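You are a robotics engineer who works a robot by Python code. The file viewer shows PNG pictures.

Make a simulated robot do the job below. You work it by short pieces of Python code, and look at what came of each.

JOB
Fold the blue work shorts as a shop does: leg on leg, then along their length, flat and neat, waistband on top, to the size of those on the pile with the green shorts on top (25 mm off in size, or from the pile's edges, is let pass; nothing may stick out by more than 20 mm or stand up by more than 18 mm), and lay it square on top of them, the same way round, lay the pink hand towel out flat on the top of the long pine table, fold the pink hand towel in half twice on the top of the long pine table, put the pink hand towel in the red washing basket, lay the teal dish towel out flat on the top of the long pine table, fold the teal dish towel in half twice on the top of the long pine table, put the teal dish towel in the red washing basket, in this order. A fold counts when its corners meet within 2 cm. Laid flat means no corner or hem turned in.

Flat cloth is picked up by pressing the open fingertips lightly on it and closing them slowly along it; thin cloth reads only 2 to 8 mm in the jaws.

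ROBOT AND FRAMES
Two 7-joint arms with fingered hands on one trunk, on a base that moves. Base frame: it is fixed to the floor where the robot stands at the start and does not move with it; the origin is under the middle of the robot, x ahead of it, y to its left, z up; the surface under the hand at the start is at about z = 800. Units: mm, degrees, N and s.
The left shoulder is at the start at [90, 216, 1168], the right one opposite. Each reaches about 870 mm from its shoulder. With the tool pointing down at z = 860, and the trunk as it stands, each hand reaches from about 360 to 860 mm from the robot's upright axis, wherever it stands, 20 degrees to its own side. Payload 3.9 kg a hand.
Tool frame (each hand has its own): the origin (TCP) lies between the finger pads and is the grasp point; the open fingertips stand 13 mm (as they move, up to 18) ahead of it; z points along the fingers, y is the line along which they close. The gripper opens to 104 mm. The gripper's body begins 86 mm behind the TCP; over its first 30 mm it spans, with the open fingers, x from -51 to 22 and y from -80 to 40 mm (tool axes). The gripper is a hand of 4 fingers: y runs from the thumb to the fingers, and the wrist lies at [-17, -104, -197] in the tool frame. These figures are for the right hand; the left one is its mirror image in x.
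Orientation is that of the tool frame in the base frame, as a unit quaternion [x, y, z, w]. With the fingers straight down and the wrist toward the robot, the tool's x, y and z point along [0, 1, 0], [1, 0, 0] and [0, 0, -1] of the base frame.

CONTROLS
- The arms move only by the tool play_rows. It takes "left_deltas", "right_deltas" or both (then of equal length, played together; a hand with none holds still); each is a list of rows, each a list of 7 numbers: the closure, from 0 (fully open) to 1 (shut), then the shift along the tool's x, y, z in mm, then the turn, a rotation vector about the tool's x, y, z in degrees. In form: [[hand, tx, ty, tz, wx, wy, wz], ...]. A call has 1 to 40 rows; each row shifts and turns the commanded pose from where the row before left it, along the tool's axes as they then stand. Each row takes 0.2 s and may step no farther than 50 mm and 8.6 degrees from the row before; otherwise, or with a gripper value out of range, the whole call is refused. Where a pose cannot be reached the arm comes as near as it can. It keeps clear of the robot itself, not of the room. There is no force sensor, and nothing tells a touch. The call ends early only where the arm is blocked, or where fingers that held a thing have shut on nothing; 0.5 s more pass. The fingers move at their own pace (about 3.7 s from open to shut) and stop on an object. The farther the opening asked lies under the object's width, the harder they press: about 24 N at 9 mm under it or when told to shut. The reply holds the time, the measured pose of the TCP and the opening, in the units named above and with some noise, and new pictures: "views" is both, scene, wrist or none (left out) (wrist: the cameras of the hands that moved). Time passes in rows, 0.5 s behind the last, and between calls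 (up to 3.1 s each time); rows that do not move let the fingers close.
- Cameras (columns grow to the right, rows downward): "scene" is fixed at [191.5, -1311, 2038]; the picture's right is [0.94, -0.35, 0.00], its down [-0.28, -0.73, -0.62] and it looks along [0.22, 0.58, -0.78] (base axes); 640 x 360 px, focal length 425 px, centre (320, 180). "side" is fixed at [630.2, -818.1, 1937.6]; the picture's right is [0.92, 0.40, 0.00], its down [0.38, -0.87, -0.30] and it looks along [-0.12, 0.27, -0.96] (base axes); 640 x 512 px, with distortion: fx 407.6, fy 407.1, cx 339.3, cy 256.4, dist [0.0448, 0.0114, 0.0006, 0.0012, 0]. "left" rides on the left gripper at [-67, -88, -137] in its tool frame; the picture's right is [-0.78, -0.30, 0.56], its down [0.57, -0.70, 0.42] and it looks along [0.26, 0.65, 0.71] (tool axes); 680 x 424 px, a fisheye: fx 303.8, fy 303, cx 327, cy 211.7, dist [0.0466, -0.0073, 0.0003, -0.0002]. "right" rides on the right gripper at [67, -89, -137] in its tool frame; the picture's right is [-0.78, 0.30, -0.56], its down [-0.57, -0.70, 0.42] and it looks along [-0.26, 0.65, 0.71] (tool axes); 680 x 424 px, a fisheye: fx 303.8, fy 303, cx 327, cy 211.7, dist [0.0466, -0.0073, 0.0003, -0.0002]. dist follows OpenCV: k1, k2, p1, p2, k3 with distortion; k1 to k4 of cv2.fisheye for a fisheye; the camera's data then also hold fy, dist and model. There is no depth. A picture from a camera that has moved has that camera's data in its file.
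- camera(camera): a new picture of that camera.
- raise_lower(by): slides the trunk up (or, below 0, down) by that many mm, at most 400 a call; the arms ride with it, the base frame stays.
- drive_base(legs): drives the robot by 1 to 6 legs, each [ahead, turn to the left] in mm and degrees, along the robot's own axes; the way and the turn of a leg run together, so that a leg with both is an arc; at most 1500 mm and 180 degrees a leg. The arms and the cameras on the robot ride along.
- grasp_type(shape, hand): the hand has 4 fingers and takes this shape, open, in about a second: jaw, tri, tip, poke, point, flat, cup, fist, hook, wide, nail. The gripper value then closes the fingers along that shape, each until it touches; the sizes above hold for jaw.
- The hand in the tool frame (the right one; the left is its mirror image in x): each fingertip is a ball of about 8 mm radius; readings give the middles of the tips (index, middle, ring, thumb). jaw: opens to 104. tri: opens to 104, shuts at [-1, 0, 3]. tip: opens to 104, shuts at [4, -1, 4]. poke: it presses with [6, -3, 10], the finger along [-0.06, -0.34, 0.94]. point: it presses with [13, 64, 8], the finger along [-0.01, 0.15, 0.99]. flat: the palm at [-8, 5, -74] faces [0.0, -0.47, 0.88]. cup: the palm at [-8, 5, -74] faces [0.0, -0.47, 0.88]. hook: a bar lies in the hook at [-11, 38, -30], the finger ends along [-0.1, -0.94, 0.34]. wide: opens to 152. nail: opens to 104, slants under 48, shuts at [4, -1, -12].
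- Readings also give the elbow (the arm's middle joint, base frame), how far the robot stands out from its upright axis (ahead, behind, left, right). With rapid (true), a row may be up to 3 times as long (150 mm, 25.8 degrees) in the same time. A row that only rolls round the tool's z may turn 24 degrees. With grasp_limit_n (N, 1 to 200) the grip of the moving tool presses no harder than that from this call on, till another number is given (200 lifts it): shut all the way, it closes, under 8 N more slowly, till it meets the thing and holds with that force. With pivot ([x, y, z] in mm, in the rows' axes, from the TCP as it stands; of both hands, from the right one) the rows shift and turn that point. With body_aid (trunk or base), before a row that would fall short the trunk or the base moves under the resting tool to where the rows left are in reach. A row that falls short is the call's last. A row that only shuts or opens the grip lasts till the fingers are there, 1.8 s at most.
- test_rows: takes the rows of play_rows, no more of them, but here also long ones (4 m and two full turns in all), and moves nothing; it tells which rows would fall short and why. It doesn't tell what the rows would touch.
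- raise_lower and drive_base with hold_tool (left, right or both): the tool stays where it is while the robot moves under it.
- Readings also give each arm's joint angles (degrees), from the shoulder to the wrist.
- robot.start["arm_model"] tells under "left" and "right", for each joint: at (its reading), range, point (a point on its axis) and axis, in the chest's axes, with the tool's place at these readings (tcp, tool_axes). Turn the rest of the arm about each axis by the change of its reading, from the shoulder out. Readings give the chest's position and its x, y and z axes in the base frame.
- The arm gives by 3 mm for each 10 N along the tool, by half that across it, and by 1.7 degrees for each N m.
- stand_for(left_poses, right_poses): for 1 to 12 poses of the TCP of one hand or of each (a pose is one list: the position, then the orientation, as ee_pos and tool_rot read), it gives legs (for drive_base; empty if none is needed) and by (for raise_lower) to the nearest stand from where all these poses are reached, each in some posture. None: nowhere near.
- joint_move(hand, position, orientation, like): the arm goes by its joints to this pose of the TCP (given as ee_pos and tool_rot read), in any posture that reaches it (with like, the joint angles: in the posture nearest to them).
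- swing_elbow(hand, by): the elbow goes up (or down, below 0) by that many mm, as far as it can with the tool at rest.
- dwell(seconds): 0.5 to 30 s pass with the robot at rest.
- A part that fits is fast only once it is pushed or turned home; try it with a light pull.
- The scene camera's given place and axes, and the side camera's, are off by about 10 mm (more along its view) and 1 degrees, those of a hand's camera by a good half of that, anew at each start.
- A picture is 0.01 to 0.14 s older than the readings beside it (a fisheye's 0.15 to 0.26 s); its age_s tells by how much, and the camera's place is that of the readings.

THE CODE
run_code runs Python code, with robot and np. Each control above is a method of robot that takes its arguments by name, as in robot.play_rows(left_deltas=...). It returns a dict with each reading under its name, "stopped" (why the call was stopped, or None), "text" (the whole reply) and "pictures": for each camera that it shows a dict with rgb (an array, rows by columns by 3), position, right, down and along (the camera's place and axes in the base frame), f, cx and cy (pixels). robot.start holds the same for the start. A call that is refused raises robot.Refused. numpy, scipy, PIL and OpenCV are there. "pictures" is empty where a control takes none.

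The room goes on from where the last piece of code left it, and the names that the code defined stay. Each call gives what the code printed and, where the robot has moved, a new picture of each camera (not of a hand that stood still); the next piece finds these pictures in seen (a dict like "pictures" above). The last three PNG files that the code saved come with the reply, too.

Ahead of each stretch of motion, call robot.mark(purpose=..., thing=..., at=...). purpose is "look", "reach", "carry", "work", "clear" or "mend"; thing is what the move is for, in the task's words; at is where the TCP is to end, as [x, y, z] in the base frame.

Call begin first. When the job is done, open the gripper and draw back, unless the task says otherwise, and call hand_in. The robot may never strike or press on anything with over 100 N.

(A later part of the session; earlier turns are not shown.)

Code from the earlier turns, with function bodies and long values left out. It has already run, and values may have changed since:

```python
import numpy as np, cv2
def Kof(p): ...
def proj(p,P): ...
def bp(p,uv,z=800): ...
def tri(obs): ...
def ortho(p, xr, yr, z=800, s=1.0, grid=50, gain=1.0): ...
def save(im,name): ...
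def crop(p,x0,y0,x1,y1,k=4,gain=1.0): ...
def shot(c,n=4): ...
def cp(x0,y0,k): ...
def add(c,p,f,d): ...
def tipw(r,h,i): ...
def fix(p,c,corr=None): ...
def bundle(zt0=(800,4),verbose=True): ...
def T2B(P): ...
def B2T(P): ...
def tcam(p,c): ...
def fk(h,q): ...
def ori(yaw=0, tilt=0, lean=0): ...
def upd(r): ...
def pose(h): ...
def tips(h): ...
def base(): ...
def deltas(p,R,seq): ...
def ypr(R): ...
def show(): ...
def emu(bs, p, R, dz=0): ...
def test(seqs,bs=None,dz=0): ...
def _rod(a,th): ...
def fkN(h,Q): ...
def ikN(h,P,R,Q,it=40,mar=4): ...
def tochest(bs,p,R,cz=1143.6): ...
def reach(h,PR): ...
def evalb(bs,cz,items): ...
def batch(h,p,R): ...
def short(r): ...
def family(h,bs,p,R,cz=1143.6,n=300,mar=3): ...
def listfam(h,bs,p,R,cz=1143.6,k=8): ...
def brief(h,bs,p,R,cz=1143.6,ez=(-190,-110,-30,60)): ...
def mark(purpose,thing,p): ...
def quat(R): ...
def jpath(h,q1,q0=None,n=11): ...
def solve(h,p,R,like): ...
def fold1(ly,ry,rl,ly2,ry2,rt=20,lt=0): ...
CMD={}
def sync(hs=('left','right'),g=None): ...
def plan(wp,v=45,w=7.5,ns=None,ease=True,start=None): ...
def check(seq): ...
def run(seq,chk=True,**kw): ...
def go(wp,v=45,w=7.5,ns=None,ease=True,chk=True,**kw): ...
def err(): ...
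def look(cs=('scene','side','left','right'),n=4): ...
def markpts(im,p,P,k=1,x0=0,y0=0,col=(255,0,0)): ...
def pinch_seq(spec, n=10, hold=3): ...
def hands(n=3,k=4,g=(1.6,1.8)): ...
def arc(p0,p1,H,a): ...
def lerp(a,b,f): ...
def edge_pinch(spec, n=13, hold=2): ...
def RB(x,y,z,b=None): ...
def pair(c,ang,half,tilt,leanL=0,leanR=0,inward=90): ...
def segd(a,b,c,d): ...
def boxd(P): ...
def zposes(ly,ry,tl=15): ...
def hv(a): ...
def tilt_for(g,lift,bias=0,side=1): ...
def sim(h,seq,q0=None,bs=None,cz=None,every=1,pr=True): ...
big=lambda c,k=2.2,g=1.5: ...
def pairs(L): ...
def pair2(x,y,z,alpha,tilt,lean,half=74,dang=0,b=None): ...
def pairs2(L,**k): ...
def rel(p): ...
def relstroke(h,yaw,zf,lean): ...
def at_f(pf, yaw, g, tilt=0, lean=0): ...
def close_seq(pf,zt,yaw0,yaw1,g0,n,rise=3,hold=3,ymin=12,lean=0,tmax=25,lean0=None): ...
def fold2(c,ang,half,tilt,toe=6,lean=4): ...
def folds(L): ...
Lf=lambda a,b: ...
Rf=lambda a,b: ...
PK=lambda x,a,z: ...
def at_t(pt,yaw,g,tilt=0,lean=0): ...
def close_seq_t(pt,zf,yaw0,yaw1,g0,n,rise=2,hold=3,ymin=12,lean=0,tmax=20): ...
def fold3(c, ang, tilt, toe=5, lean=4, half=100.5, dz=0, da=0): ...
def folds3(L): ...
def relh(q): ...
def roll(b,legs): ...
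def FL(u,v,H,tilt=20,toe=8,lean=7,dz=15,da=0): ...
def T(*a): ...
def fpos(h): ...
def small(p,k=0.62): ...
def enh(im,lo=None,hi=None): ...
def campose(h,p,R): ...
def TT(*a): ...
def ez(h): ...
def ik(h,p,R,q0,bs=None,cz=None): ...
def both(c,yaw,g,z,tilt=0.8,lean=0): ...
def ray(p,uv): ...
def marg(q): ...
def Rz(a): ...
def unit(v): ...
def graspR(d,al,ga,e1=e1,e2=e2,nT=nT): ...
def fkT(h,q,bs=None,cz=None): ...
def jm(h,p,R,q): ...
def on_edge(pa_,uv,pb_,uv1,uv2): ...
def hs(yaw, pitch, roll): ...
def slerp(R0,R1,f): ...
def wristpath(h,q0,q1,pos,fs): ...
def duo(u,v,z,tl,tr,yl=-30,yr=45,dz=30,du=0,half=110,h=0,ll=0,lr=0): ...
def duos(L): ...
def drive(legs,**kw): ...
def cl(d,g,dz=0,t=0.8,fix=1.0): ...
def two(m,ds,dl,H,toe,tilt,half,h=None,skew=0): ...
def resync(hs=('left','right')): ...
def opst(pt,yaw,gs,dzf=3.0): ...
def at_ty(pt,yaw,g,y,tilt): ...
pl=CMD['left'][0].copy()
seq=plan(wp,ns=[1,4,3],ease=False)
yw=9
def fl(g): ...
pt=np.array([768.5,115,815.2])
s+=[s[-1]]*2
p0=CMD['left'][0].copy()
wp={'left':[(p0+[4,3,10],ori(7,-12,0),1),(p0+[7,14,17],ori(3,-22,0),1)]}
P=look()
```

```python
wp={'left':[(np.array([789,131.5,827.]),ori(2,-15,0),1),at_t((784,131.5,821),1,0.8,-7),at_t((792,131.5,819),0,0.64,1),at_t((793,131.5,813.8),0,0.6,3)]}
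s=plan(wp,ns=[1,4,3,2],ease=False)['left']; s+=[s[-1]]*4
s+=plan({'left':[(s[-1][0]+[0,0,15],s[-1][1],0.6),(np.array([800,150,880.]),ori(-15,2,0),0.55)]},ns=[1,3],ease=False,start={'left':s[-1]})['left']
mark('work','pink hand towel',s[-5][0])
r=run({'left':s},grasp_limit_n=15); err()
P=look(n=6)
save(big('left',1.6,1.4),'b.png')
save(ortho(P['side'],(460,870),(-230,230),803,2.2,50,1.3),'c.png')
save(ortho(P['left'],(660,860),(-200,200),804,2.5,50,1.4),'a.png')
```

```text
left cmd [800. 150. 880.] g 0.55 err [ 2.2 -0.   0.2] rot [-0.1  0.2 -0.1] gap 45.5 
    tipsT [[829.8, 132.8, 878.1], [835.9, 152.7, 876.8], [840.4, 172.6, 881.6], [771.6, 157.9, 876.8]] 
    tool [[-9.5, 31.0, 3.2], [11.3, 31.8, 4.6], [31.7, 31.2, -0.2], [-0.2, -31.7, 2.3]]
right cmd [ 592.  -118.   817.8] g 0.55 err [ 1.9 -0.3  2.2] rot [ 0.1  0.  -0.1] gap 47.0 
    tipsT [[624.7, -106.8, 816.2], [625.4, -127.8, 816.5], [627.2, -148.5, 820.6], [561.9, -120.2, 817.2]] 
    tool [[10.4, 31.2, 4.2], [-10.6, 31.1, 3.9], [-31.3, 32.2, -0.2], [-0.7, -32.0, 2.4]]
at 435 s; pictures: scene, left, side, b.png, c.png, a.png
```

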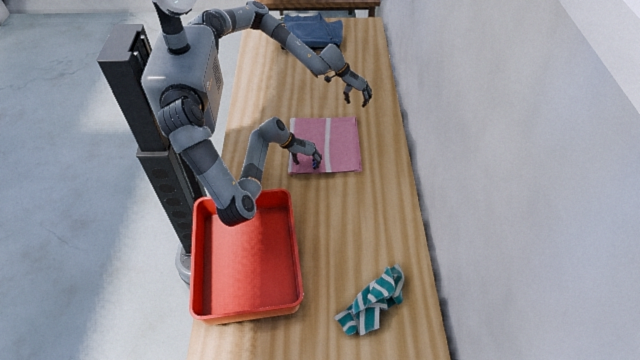

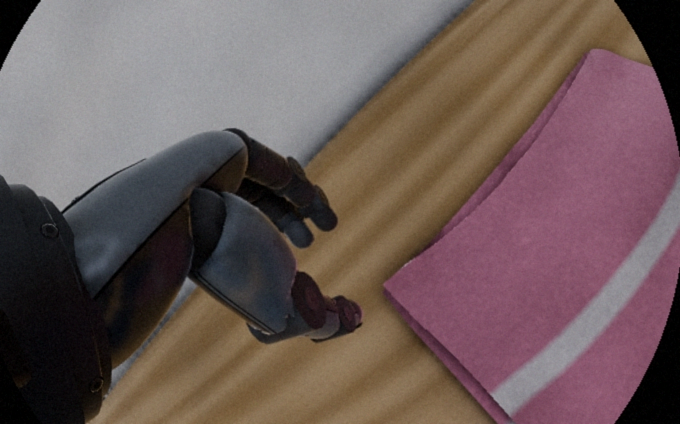

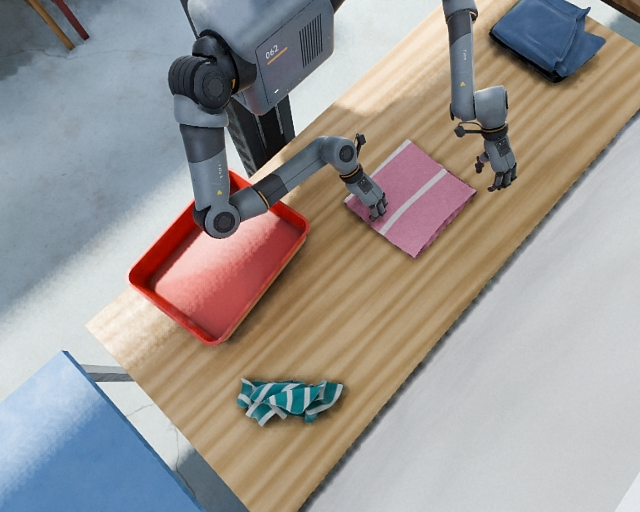

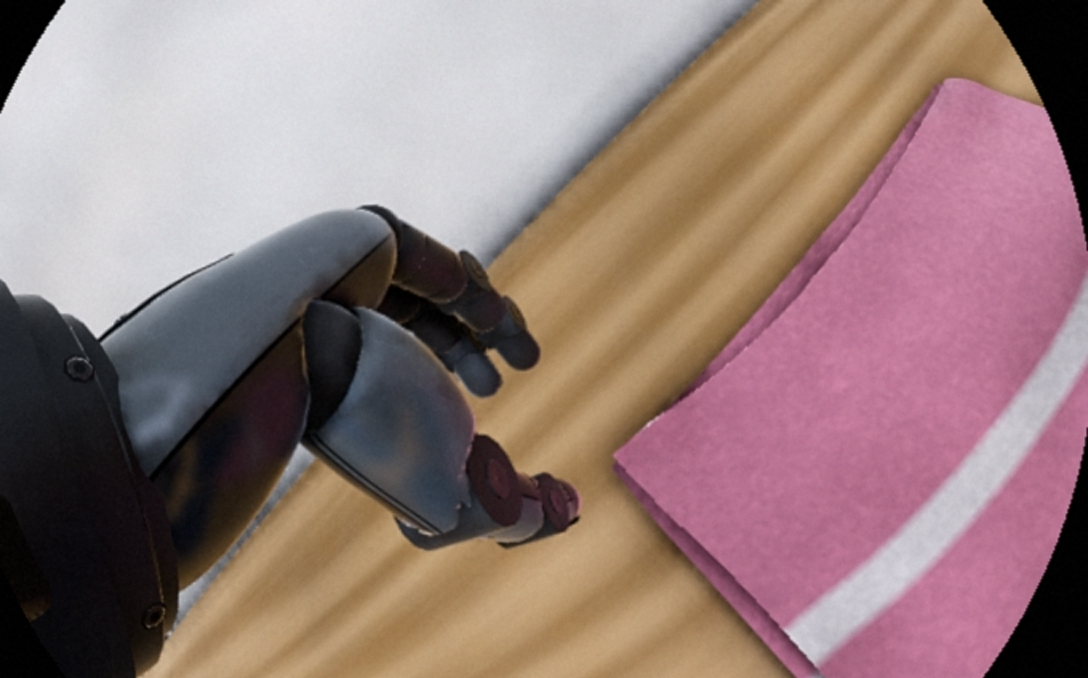

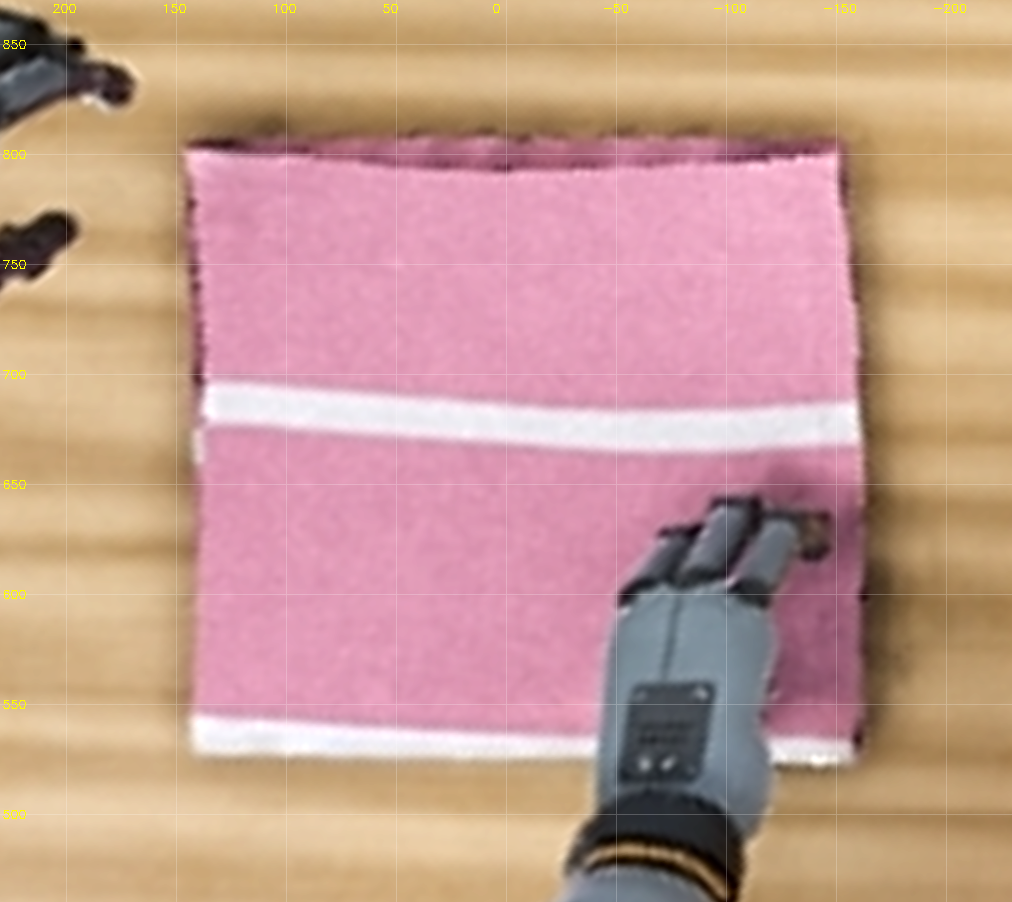

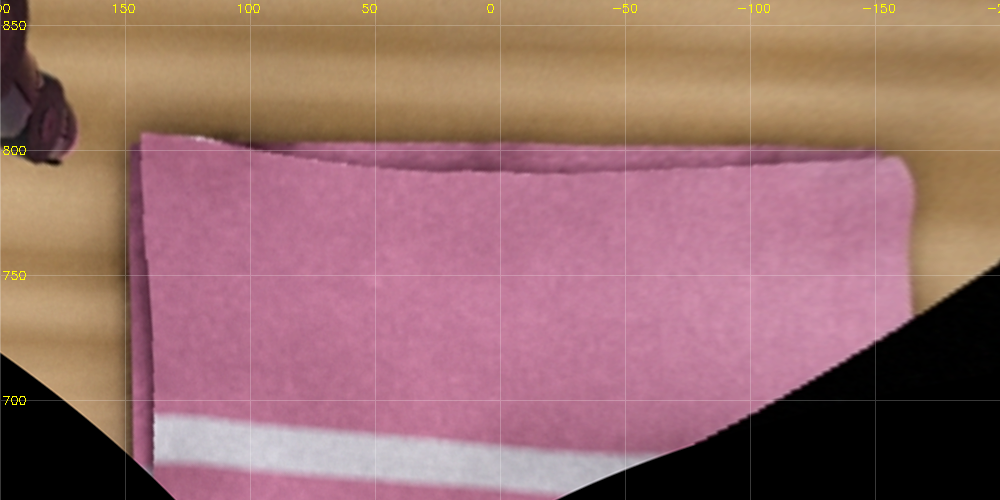

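```python
prr=CMD['right'][0].copy()
wpA={'left':[both((792,135),-35,0.58,872,1),both((782,115),-70,0.6,862,1),both((778,107),-88,0.61,846,0.8)],
     'right':[(prr+[0,3,30],ori(8,1,0),0.55),both((565,10),50,0.6,868,1),both((556,105),86,0.61,846,0.8)]}
sA=plan(wpA,ns=[3,6,6],ease=False)
for h in sA: print(h); o=sim(h,sA[h],every=3); globals()['q_'+h]=o[-1][0]
def f2(a,tl,tr,H=78,v0=107,v1=-105):
    # a: 0..1 along the arc
    v=(v0+v1)/2+(v0-v1)/2*np.cos(np.pi*a); z=818+ (H-18)*np.sin(np.pi*a)+16*a
    return (np.array([778,v,z]),ori(-88,tl,0),1),(np.array([556,v,z]),ori(86,tr,0),1)
L=[f2(a,6-26*a,-6+26*a) for a in np.linspace(0,1,11)]
sB=duos(L)
for h in sB: print(h); o=sim(h,sB[h],q0=globals()['q_'+h],every=2)
print(check(sA))
```

```text
left
0 [797. 145. 879.] e 0.0 [38, 67, -58, 104, 49, -40, 34] el [ 402.  369. 1150.] wr [ 701.  201. 1072.] box 426.0
3 [790. 131. 874.] e 0.0 [45, 68, -63, 101, 73, -36, 2] el [ 417.  366. 1170.] wr [ 719.  214. 1069.] box 448.0
6 [784. 120. 869.] e 0.0 [48, 65, -61, 95, 95, -42, -30] el [ 433.  355. 1169.] wr [ 742.  221. 1064.] box 472.0
9 [781. 113. 863.] e 0.0 [49, 60, -59, 87, 105, -52, -51] el [ 449.  339. 1158.] wr [ 766.  221. 1058.] box 493.0
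12 [779. 109. 856.] e 0.0 [50, 57, -58, 82, 108, -58, -62] el [ 460.  325. 1150.] wr [ 780.  217. 1050.] box 506.0
14 [778. 107. 849.] e 0.0 [51, 54, -58, 77, 109, -63, -69] el [ 468.  315. 1146.] wr [ 791.  215. 1044.] box 515.0
right
0 [ 592. -118.  830.] e 0.0 [28, 42, -78, 124, -3, -82, 86] el [ 396. -477. 1031.] wr [ 486. -142. 1024.] box 178.0
3 [ 590. -107.  854.] e 0.0 [31, 45, -77, 129, 2, -77, 77] el [ 407. -489. 1049.] wr [ 490. -151. 1048.] box 180.0
6 [574. -38. 868.] e 0.0 [40, 40, -81, 127, 10, -70, 64] el [ 444. -459. 1057.] wr [ 497. -115. 1063.] box 186.0
9 [563.  28. 871.] e 0.0 [48, 33, -83, 121, 22, -60, 49] el [ 482. -419. 1072.] wr [ 516.  -71. 1066.] box 206.0
12 [557.  76. 862.] e 0.0 [57, 27, -86, 112, 37, -50, 33] el [ 511. -379. 1093.] wr [ 544.  -31. 1057.] box 233.0
14 [556. 105. 849.] e 0.0 [63, 22, -88, 104, 50, -42, 18] el [ 528. -346. 1112.] wr [ 565.   -3. 1045.] box 255.0
left
0 [778. 107. 818.] e 0.0 [48, 50, -55, 70, 114, -63, -78] el [ 468.  304. 1124.] wr [ 790.  232. 1002.] box 523.0
2 [778.  87. 856.] e 0.0 [52, 53, -59, 79, 109, -61, -66] el [ 473.  311. 1148.] wr [ 791.  195. 1051.] box 508.0
4 [778.  34. 881.] e 0.0 [58, 51, -64, 85, 101, -61, -52] el [ 492.  294. 1162.] wr [ 792.  124. 1085.] box 490.0
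6 [778. -32. 885.] e 0.0 [64, 43, -69, 84, 94, -61, -41] el [ 520.  252. 1165.] wr [ 792.   39. 1096.] box 482.0
8 [778. -85. 866.] e 0.0 [68, 32, -73, 77, 89, -62, -35] el [ 539.  199. 1161.] wr [ 793.  -33. 1083.] box 483.0
10 [ 778. -105.  834.] e 0.0 [69, 24, -77, 68, 86, -62, -34] el [ 544.  156. 1151.] wr [ 794.  -73. 1054.] box 483.0
right
0 [556. 107. 818.] e 0.0 [65, 16, -91, 97, 53, -46, 17] el [ 529. -316. 1112.] wr [ 567.   23. 1024.] box 258.0
2 [556.  87. 856.] e 0.0 [64, 25, -88, 108, 51, -44, 18] el [ 530. -359. 1122.] wr [ 566.  -16. 1054.] box 255.0
4 [556.  34. 881.] e 0.0 [61, 39, -87, 120, 50, -39, 16] el [ 514. -428. 1134.] wr [ 564.  -86. 1069.] box 254.0
6 [556. -32. 885.] e 0.0 [57, 54, -87, 128, 53, -29, 8] el [ 478. -497. 1154.] wr [ 563. -168. 1061.] box 253.0
8 [556. -85. 866.] e 0.0 [56, 65, -92, 130, 60, -16, -4] el [ 448. -534. 1179.] wr [ 562. -237. 1029.] box 254.0
10 [ 556. -105.  834.] e 0.0 [65, 65, -107, 126, 72, 1, -17] el [ 462. -528. 1203.] wr [ 561. -271.  983.] box 266.0
None
at 435 s; pictures: scene, side
```

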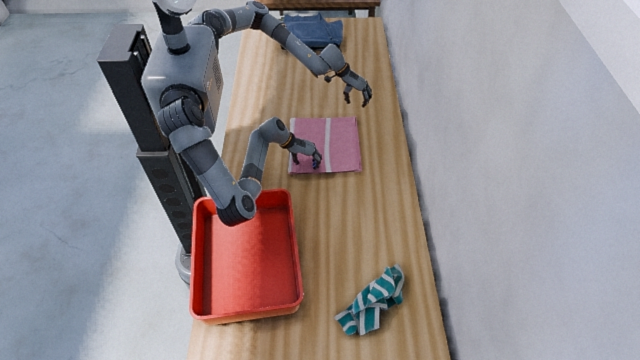

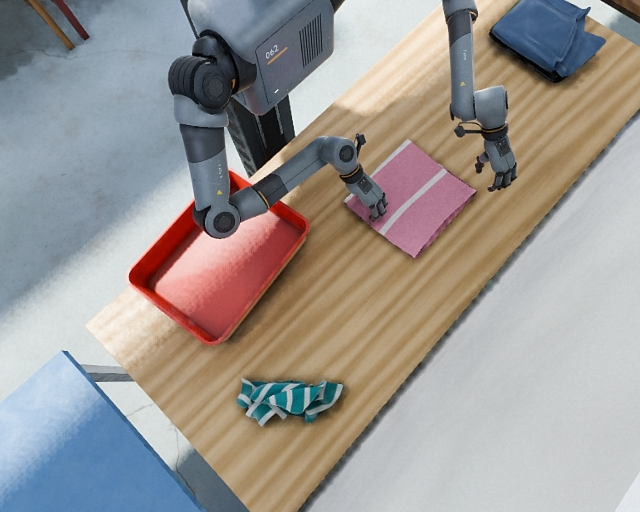

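```python
mark('reach','pink hand towel',(556,105,818))
r=run(sA); err(); show()
P=look(n=6)
save(ortho(P['left'],(640,860),(0,220),806,4,50,1.4),'a.png')
save(ortho(P['right'],(480,700),(0,220),807,4,50,1.4),'b.png')
save(np.vstack([big('left',1.3,1.4),big('right',1.3,1.4)]),'c.png')
```

```text
left cmd [778.  107.  849.5] g 0.61 err [ 2.9  0.8 -1. ] rot [-0.2 -0.2 -0.3] gap 39.7 
    tipsT [[772.8, 79.2, 844.6], [793.1, 79.9, 845.3], [813.6, 81.2, 849.3], [779.5, 136.3, 844.3]] 
    tool [[-9.2, 28.2, 4.4], [11.1, 28.4, 3.6], [31.6, 27.9, -0.4], [-0.3, -28.5, 3.7]]
right cmd [556.  105.  849.5] g 0.61 err [2.6 0.3 1.9] rot [-0.  -0.1  0.2] gap 40.9 
    tipsT [[551.8, 133.7, 848.2], [571.4, 133.3, 848.0], [592.7, 131.2, 850.7], [556.6, 74.2, 847.5]] 
    tool [[8.9, 27.9, 3.6], [-10.7, 28.9, 3.8], [-32.1, 28.4, 1.1], [-0.2, -31.1, 3.4]]
t 439.4 stopped None base [180.5 -94.4   0. ] chest z 1228.9
left [780.9 107.9 848.5] ypr [-87.8   1.   -0.2] gap 39.7 q [50.0, 53.0, -56.0, 77.0, 108.0, -63.0, -69.0] elb [ 470.  315. 1141.]
   tips [[-9.2, 28.2, 4.4], [11.1, 28.4, 3.6], [31.6, 27.9, -0.4], [-0.3, -28.5, 3.7]]
right [558.6 105.2 851.4] ypr [85.8  0.8 -0.1] gap 40.9 q [62.0, 22.0, -87.0, 105.0, 50.0, -44.0, 18.0] elb [ 528. -348. 1108.]
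   tips [[8.9, 27.9, 3.6], [-10.7, 28.9, 3.8], [-32.1, 28.4, 1.1], [-0.2, -31.1, 3.4]]
at 439 s; pictures: scene, right, left, side, a.png, b.png, c.png
```

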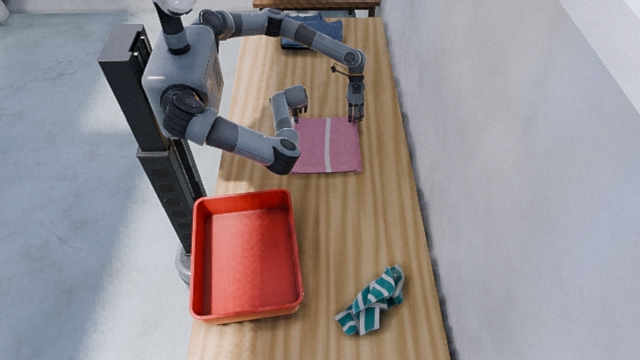

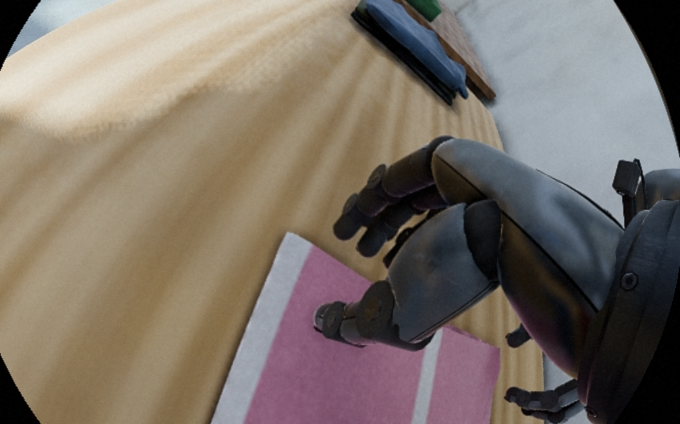

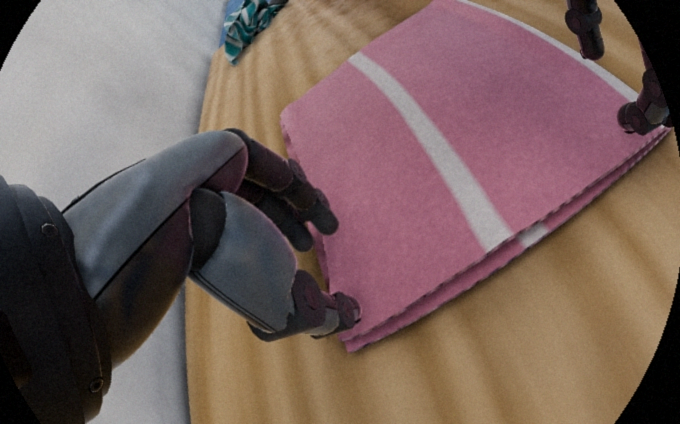

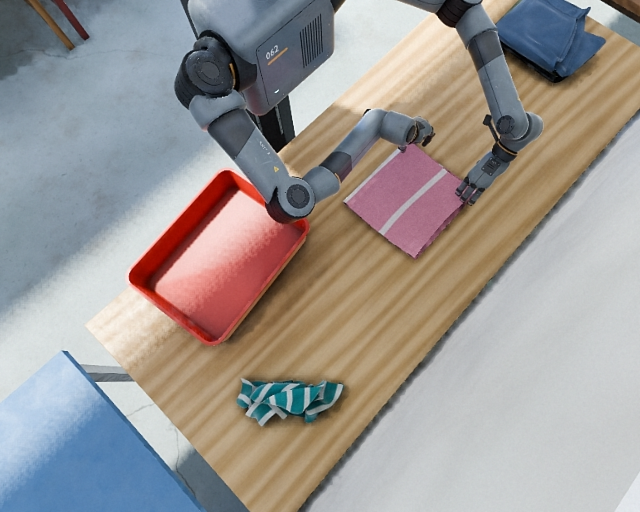

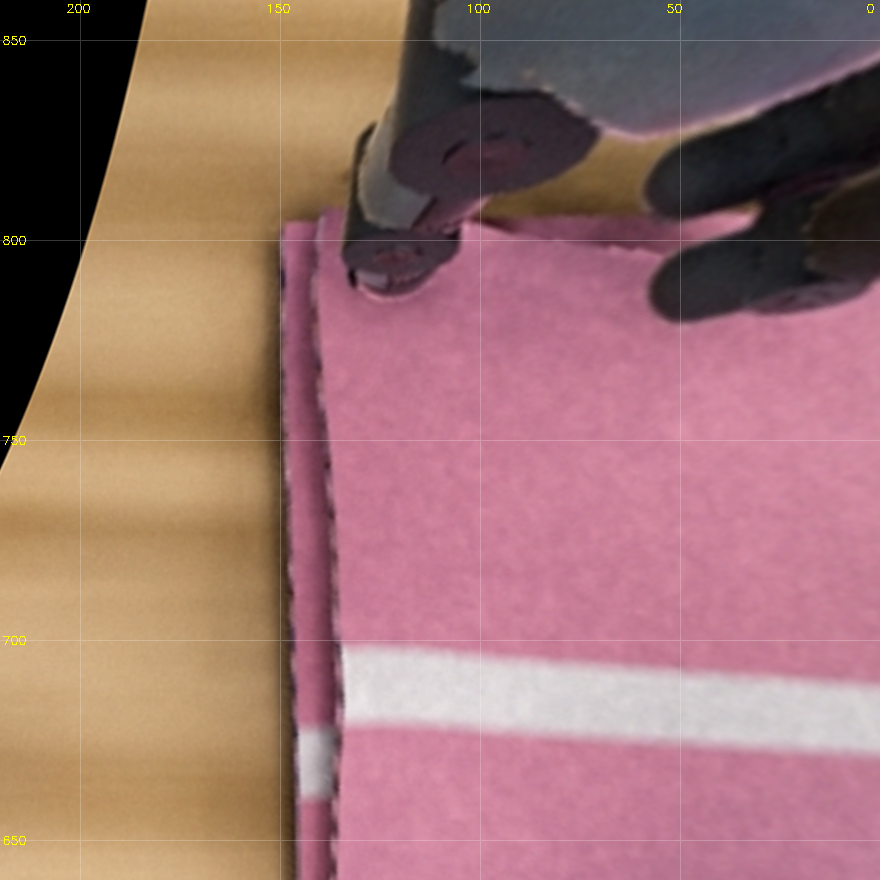

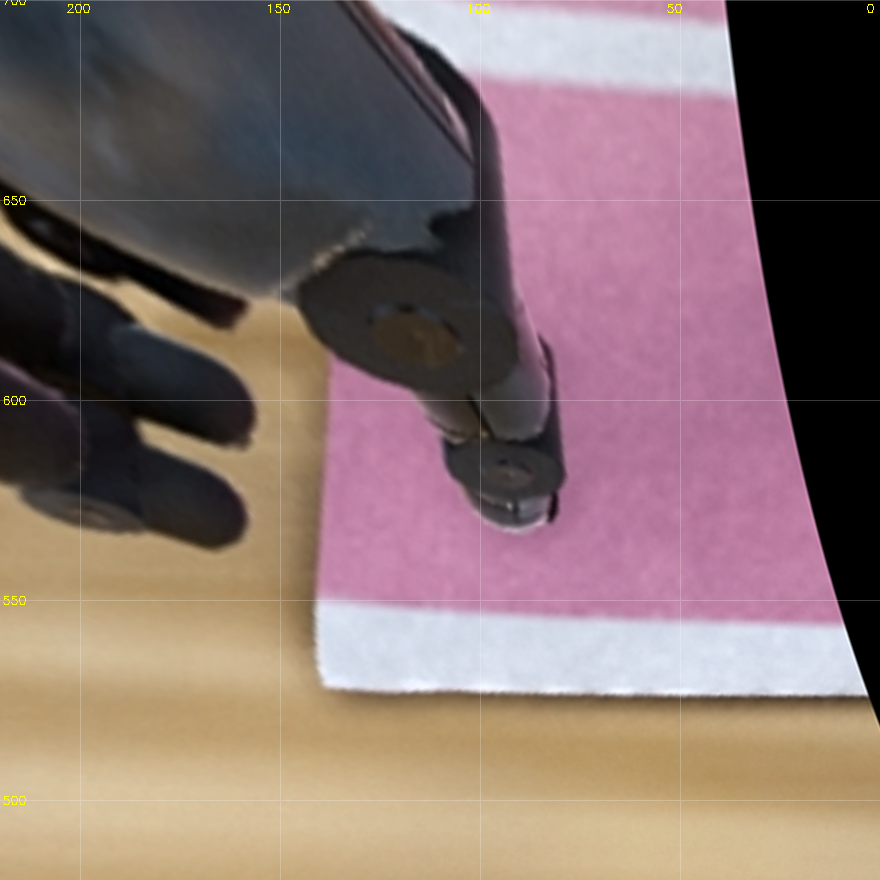

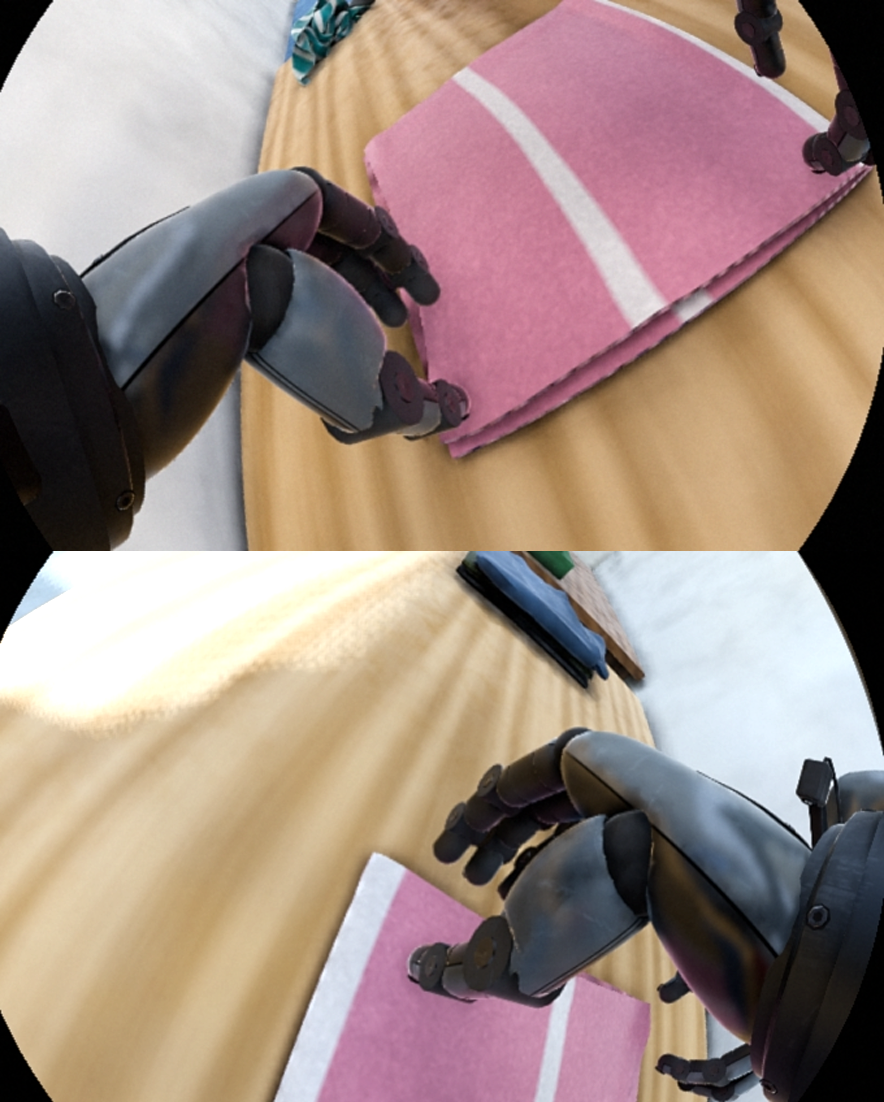

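```python
Y=lambda g:max(60-51*g,11)
def pinL(g,t=0.8,dz=0):
    c=np.array([778,107])+hv(-88)[:2]*(28.9-Y(g)); return both(c,-88,g,813.2+dz,t)
def pinR(g,t=0.8,dz=0):
    c=np.array([556,105])-hv(86)[:2]*(28.9-Y(g)); return both(c,86,g,813.9+dz,t)
s=plan({'left':[pinL(0.61,dz=8),pinL(0.61)],'right':[pinR(0.61,dz=8),pinR(0.61)]},ns=[2,2],ease=False)
gs=[0.61,0.65,0.69,0.73,0.77]
s['left']+=[pinL(g) for g in gs]; s['right']+=[pinR(g) for g in gs]
mark('reach','pink hand towel',s['right'][-1][0])
r=run(s,grasp_limit_n=15); err()
P=look(n=4)
save(crop(P['left'],250,170,470,350,4.5,1.5),'a.png')
save(crop(P['right'],230,150,450,330,4.5,1.5),'b.png')
save(np.vstack([big('left',1.3,1.4),big('right',1.3,1.4)]),'c.png')
```

```text
left cmd [778.3  98.9 816.7] g 0.77 err [2.3 0.9 0. ] rot [-0.2 -0.2 -0.3] gap 21.2 
    tipsT [[772.8, 84.8, 813.9], [791.8, 82.3, 814.3], [812.4, 86.3, 817.2], [779.4, 109.7, 816.8]] 
    tool [[-8.3, 14.6, 3.1], [10.5, 17.9, 2.7], [31.3, 14.7, -0.4], [-0.8, -10.0, -0.3]]
right cmd [555.4  96.8 817.4] g 0.77 err [2.1 1.2 2.8] rot [-0.2 -0.3  0. ] gap 18.3 
    tipsT [[550.8, 113.3, 817.5], [569.5, 113.8, 817.9], [589.9, 109.7, 819.6], [556.3, 88.2, 820.1]] 
    tool [[7.8, 14.7, 2.9], [-10.8, 16.5, 2.6], [-31.4, 13.9, 1.0], [0.6, -9.9, -0.1]]
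at 442 s; pictures: scene, right, left, side, a.png, b.png, c.png
```

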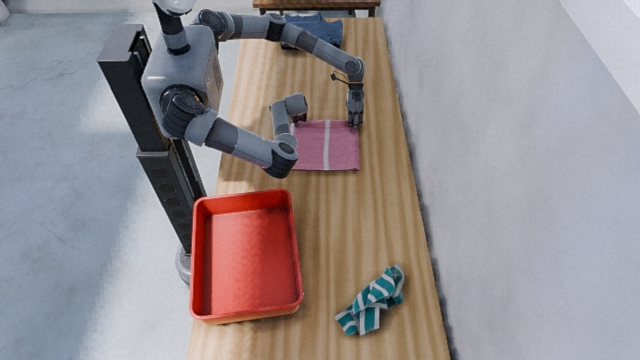

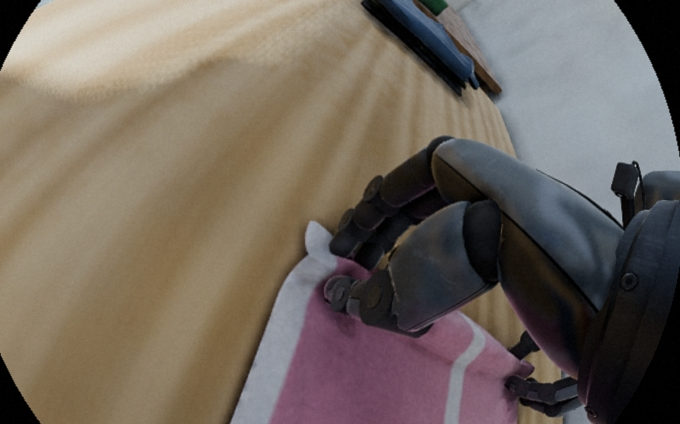

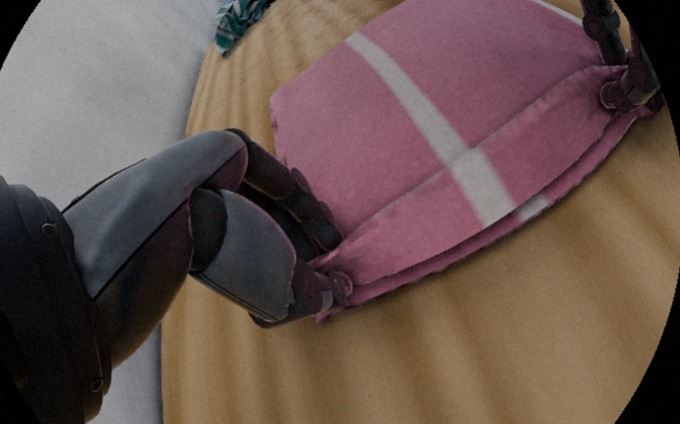

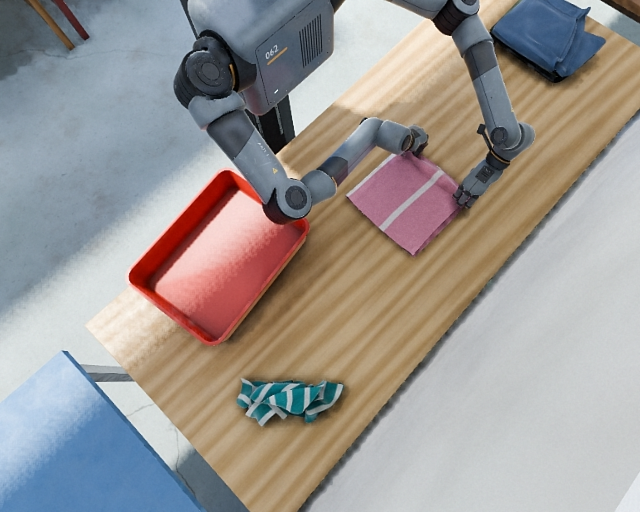

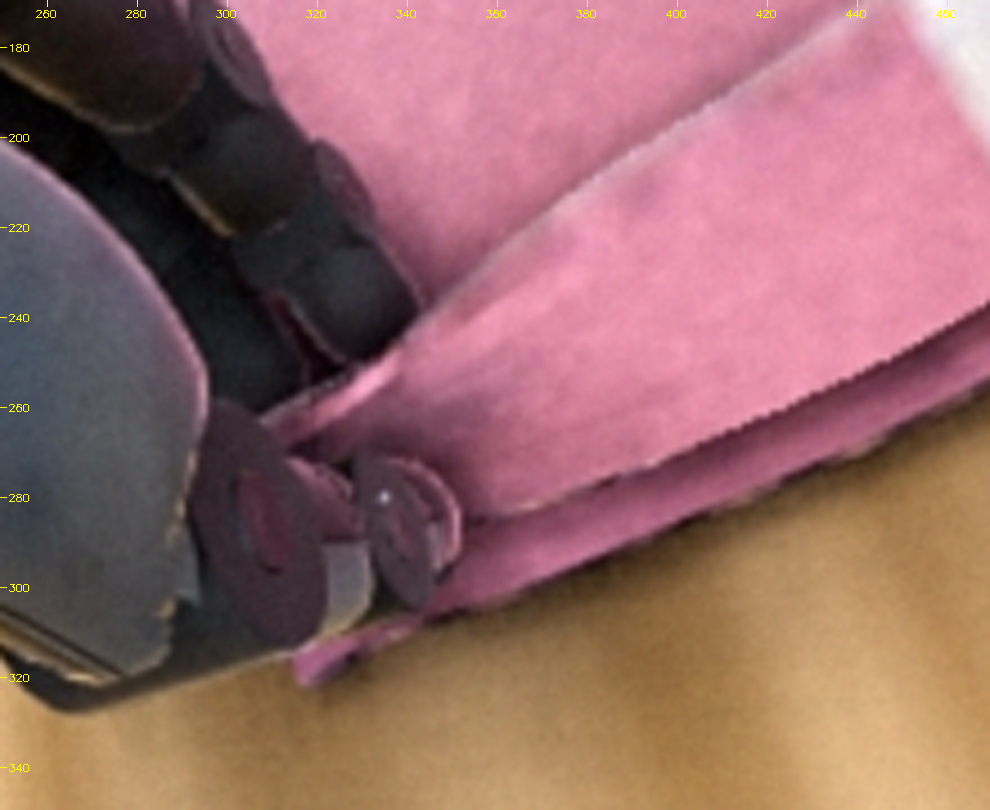

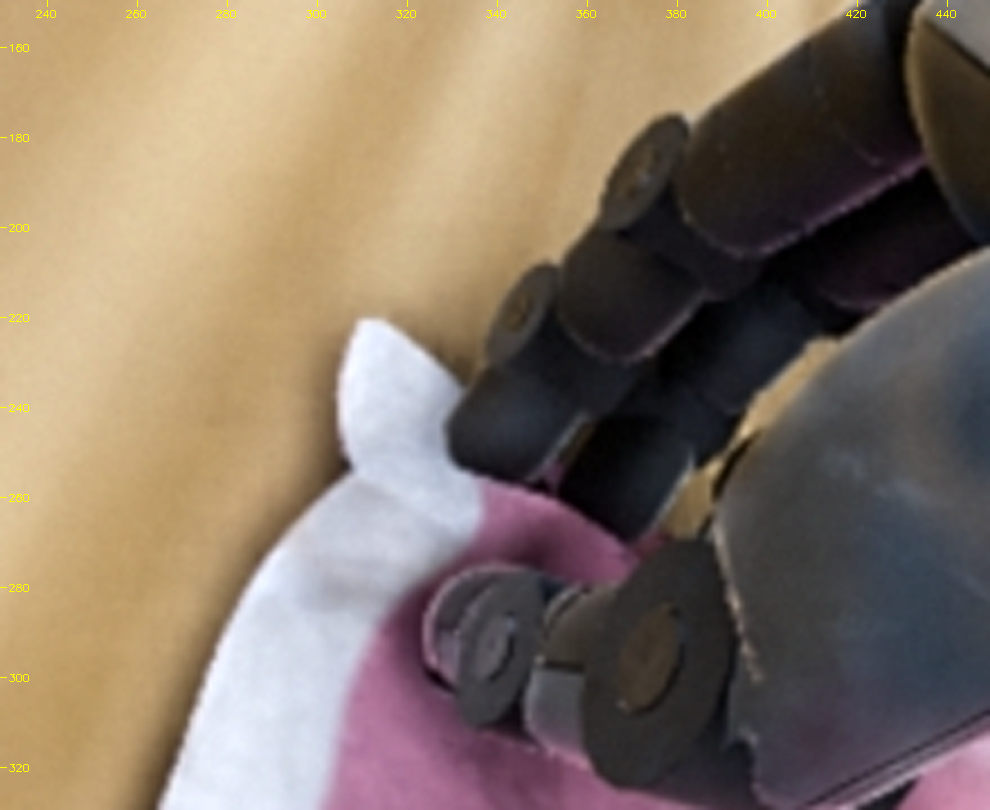

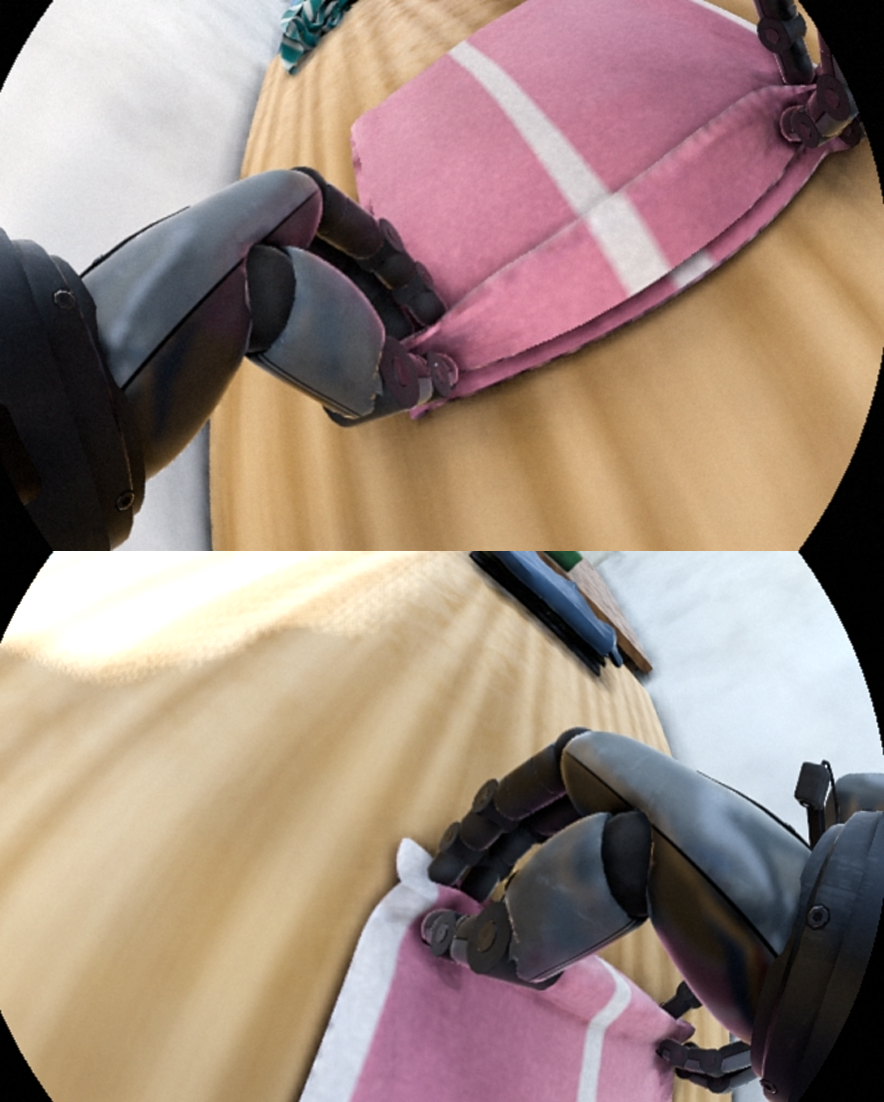

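```python
cL=np.array([778.3,96.5]); cR=np.array([555.4,97.5])
s={'left':[both(cL,-88,g,813.2+dz,t) for g,t,dz in ((0.84,2.5,0),(0.92,4.5,0.3),(1,6,0.8),(1,6,1),(1,6,1.2))],
   'right':[both(cR,86,g,813.9+dz,t) for g,t,dz in ((0.84,2,0),(0.92,3,0.3),(1,4,0.8),(1,4,1),(1,4,1.2))]}
mark('work','pink hand towel',(556,-100,838))
s['left']+=[(np.array([778.3,95,828.]),ori(-88,5,0),1),(np.array([778.3,90,844.]),ori(-88,3,0),1),(np.array([778.3,82,858.]),ori(-88,1,0),1)]
s['right']+=[(np.array([555.4,96,828.]),ori(86,3,0),1),(np.array([555.4,91,844.]),ori(86,2,0),1),(np.array([555.4,83,858.]),ori(86,1,0),1)]
r=run(s); err()
P=look(n=4)
save(ortho(P['side'],(460,870),(-230,230),803,2.2,50,1.3),'a.png')
save(crop(P['scene'],260,90,390,190,7,1.3),'b.png')
save(np.vstack([big('left',1.3,1.4),big('right',1.3,1.4)]),'c.png')
```

```text
left cmd [778.3  82.  858. ] g 1.00 err [ 2.2  0.4 -0.3] rot [ 0.  -0.3 -0. ] gap 13.3 
    tipsT [[773.0, 69.9, 854.8], [792.0, 69.0, 855.7], [810.7, 74.5, 857.4], [779.3, 91.3, 857.0]] 
    tool [[-7.9, 12.1, 3.1], [11.1, 13.7, 2.2], [29.9, 8.9, 0.3], [-0.9, -9.0, 0.6]]
right cmd [555.4  83.  858. ] g 1.00 err [1.8 0.2 0.9] rot [0.1 0.2 0. ] gap 8.7 
    tipsT [[550.4, 94.6, 856.0], [569.8, 93.4, 856.2], [588.4, 87.4, 858.9], [556.3, 76.4, 857.8]] 
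    tool [[7.6, 10.9, 3.1], [-11.9, 11.1, 2.8], [-30.8, 6.4, 0.0], [0.4, -6.8, 1.0]]
at 445 s; pictures: scene, right, left, side, a.png, b.png, c.png
```

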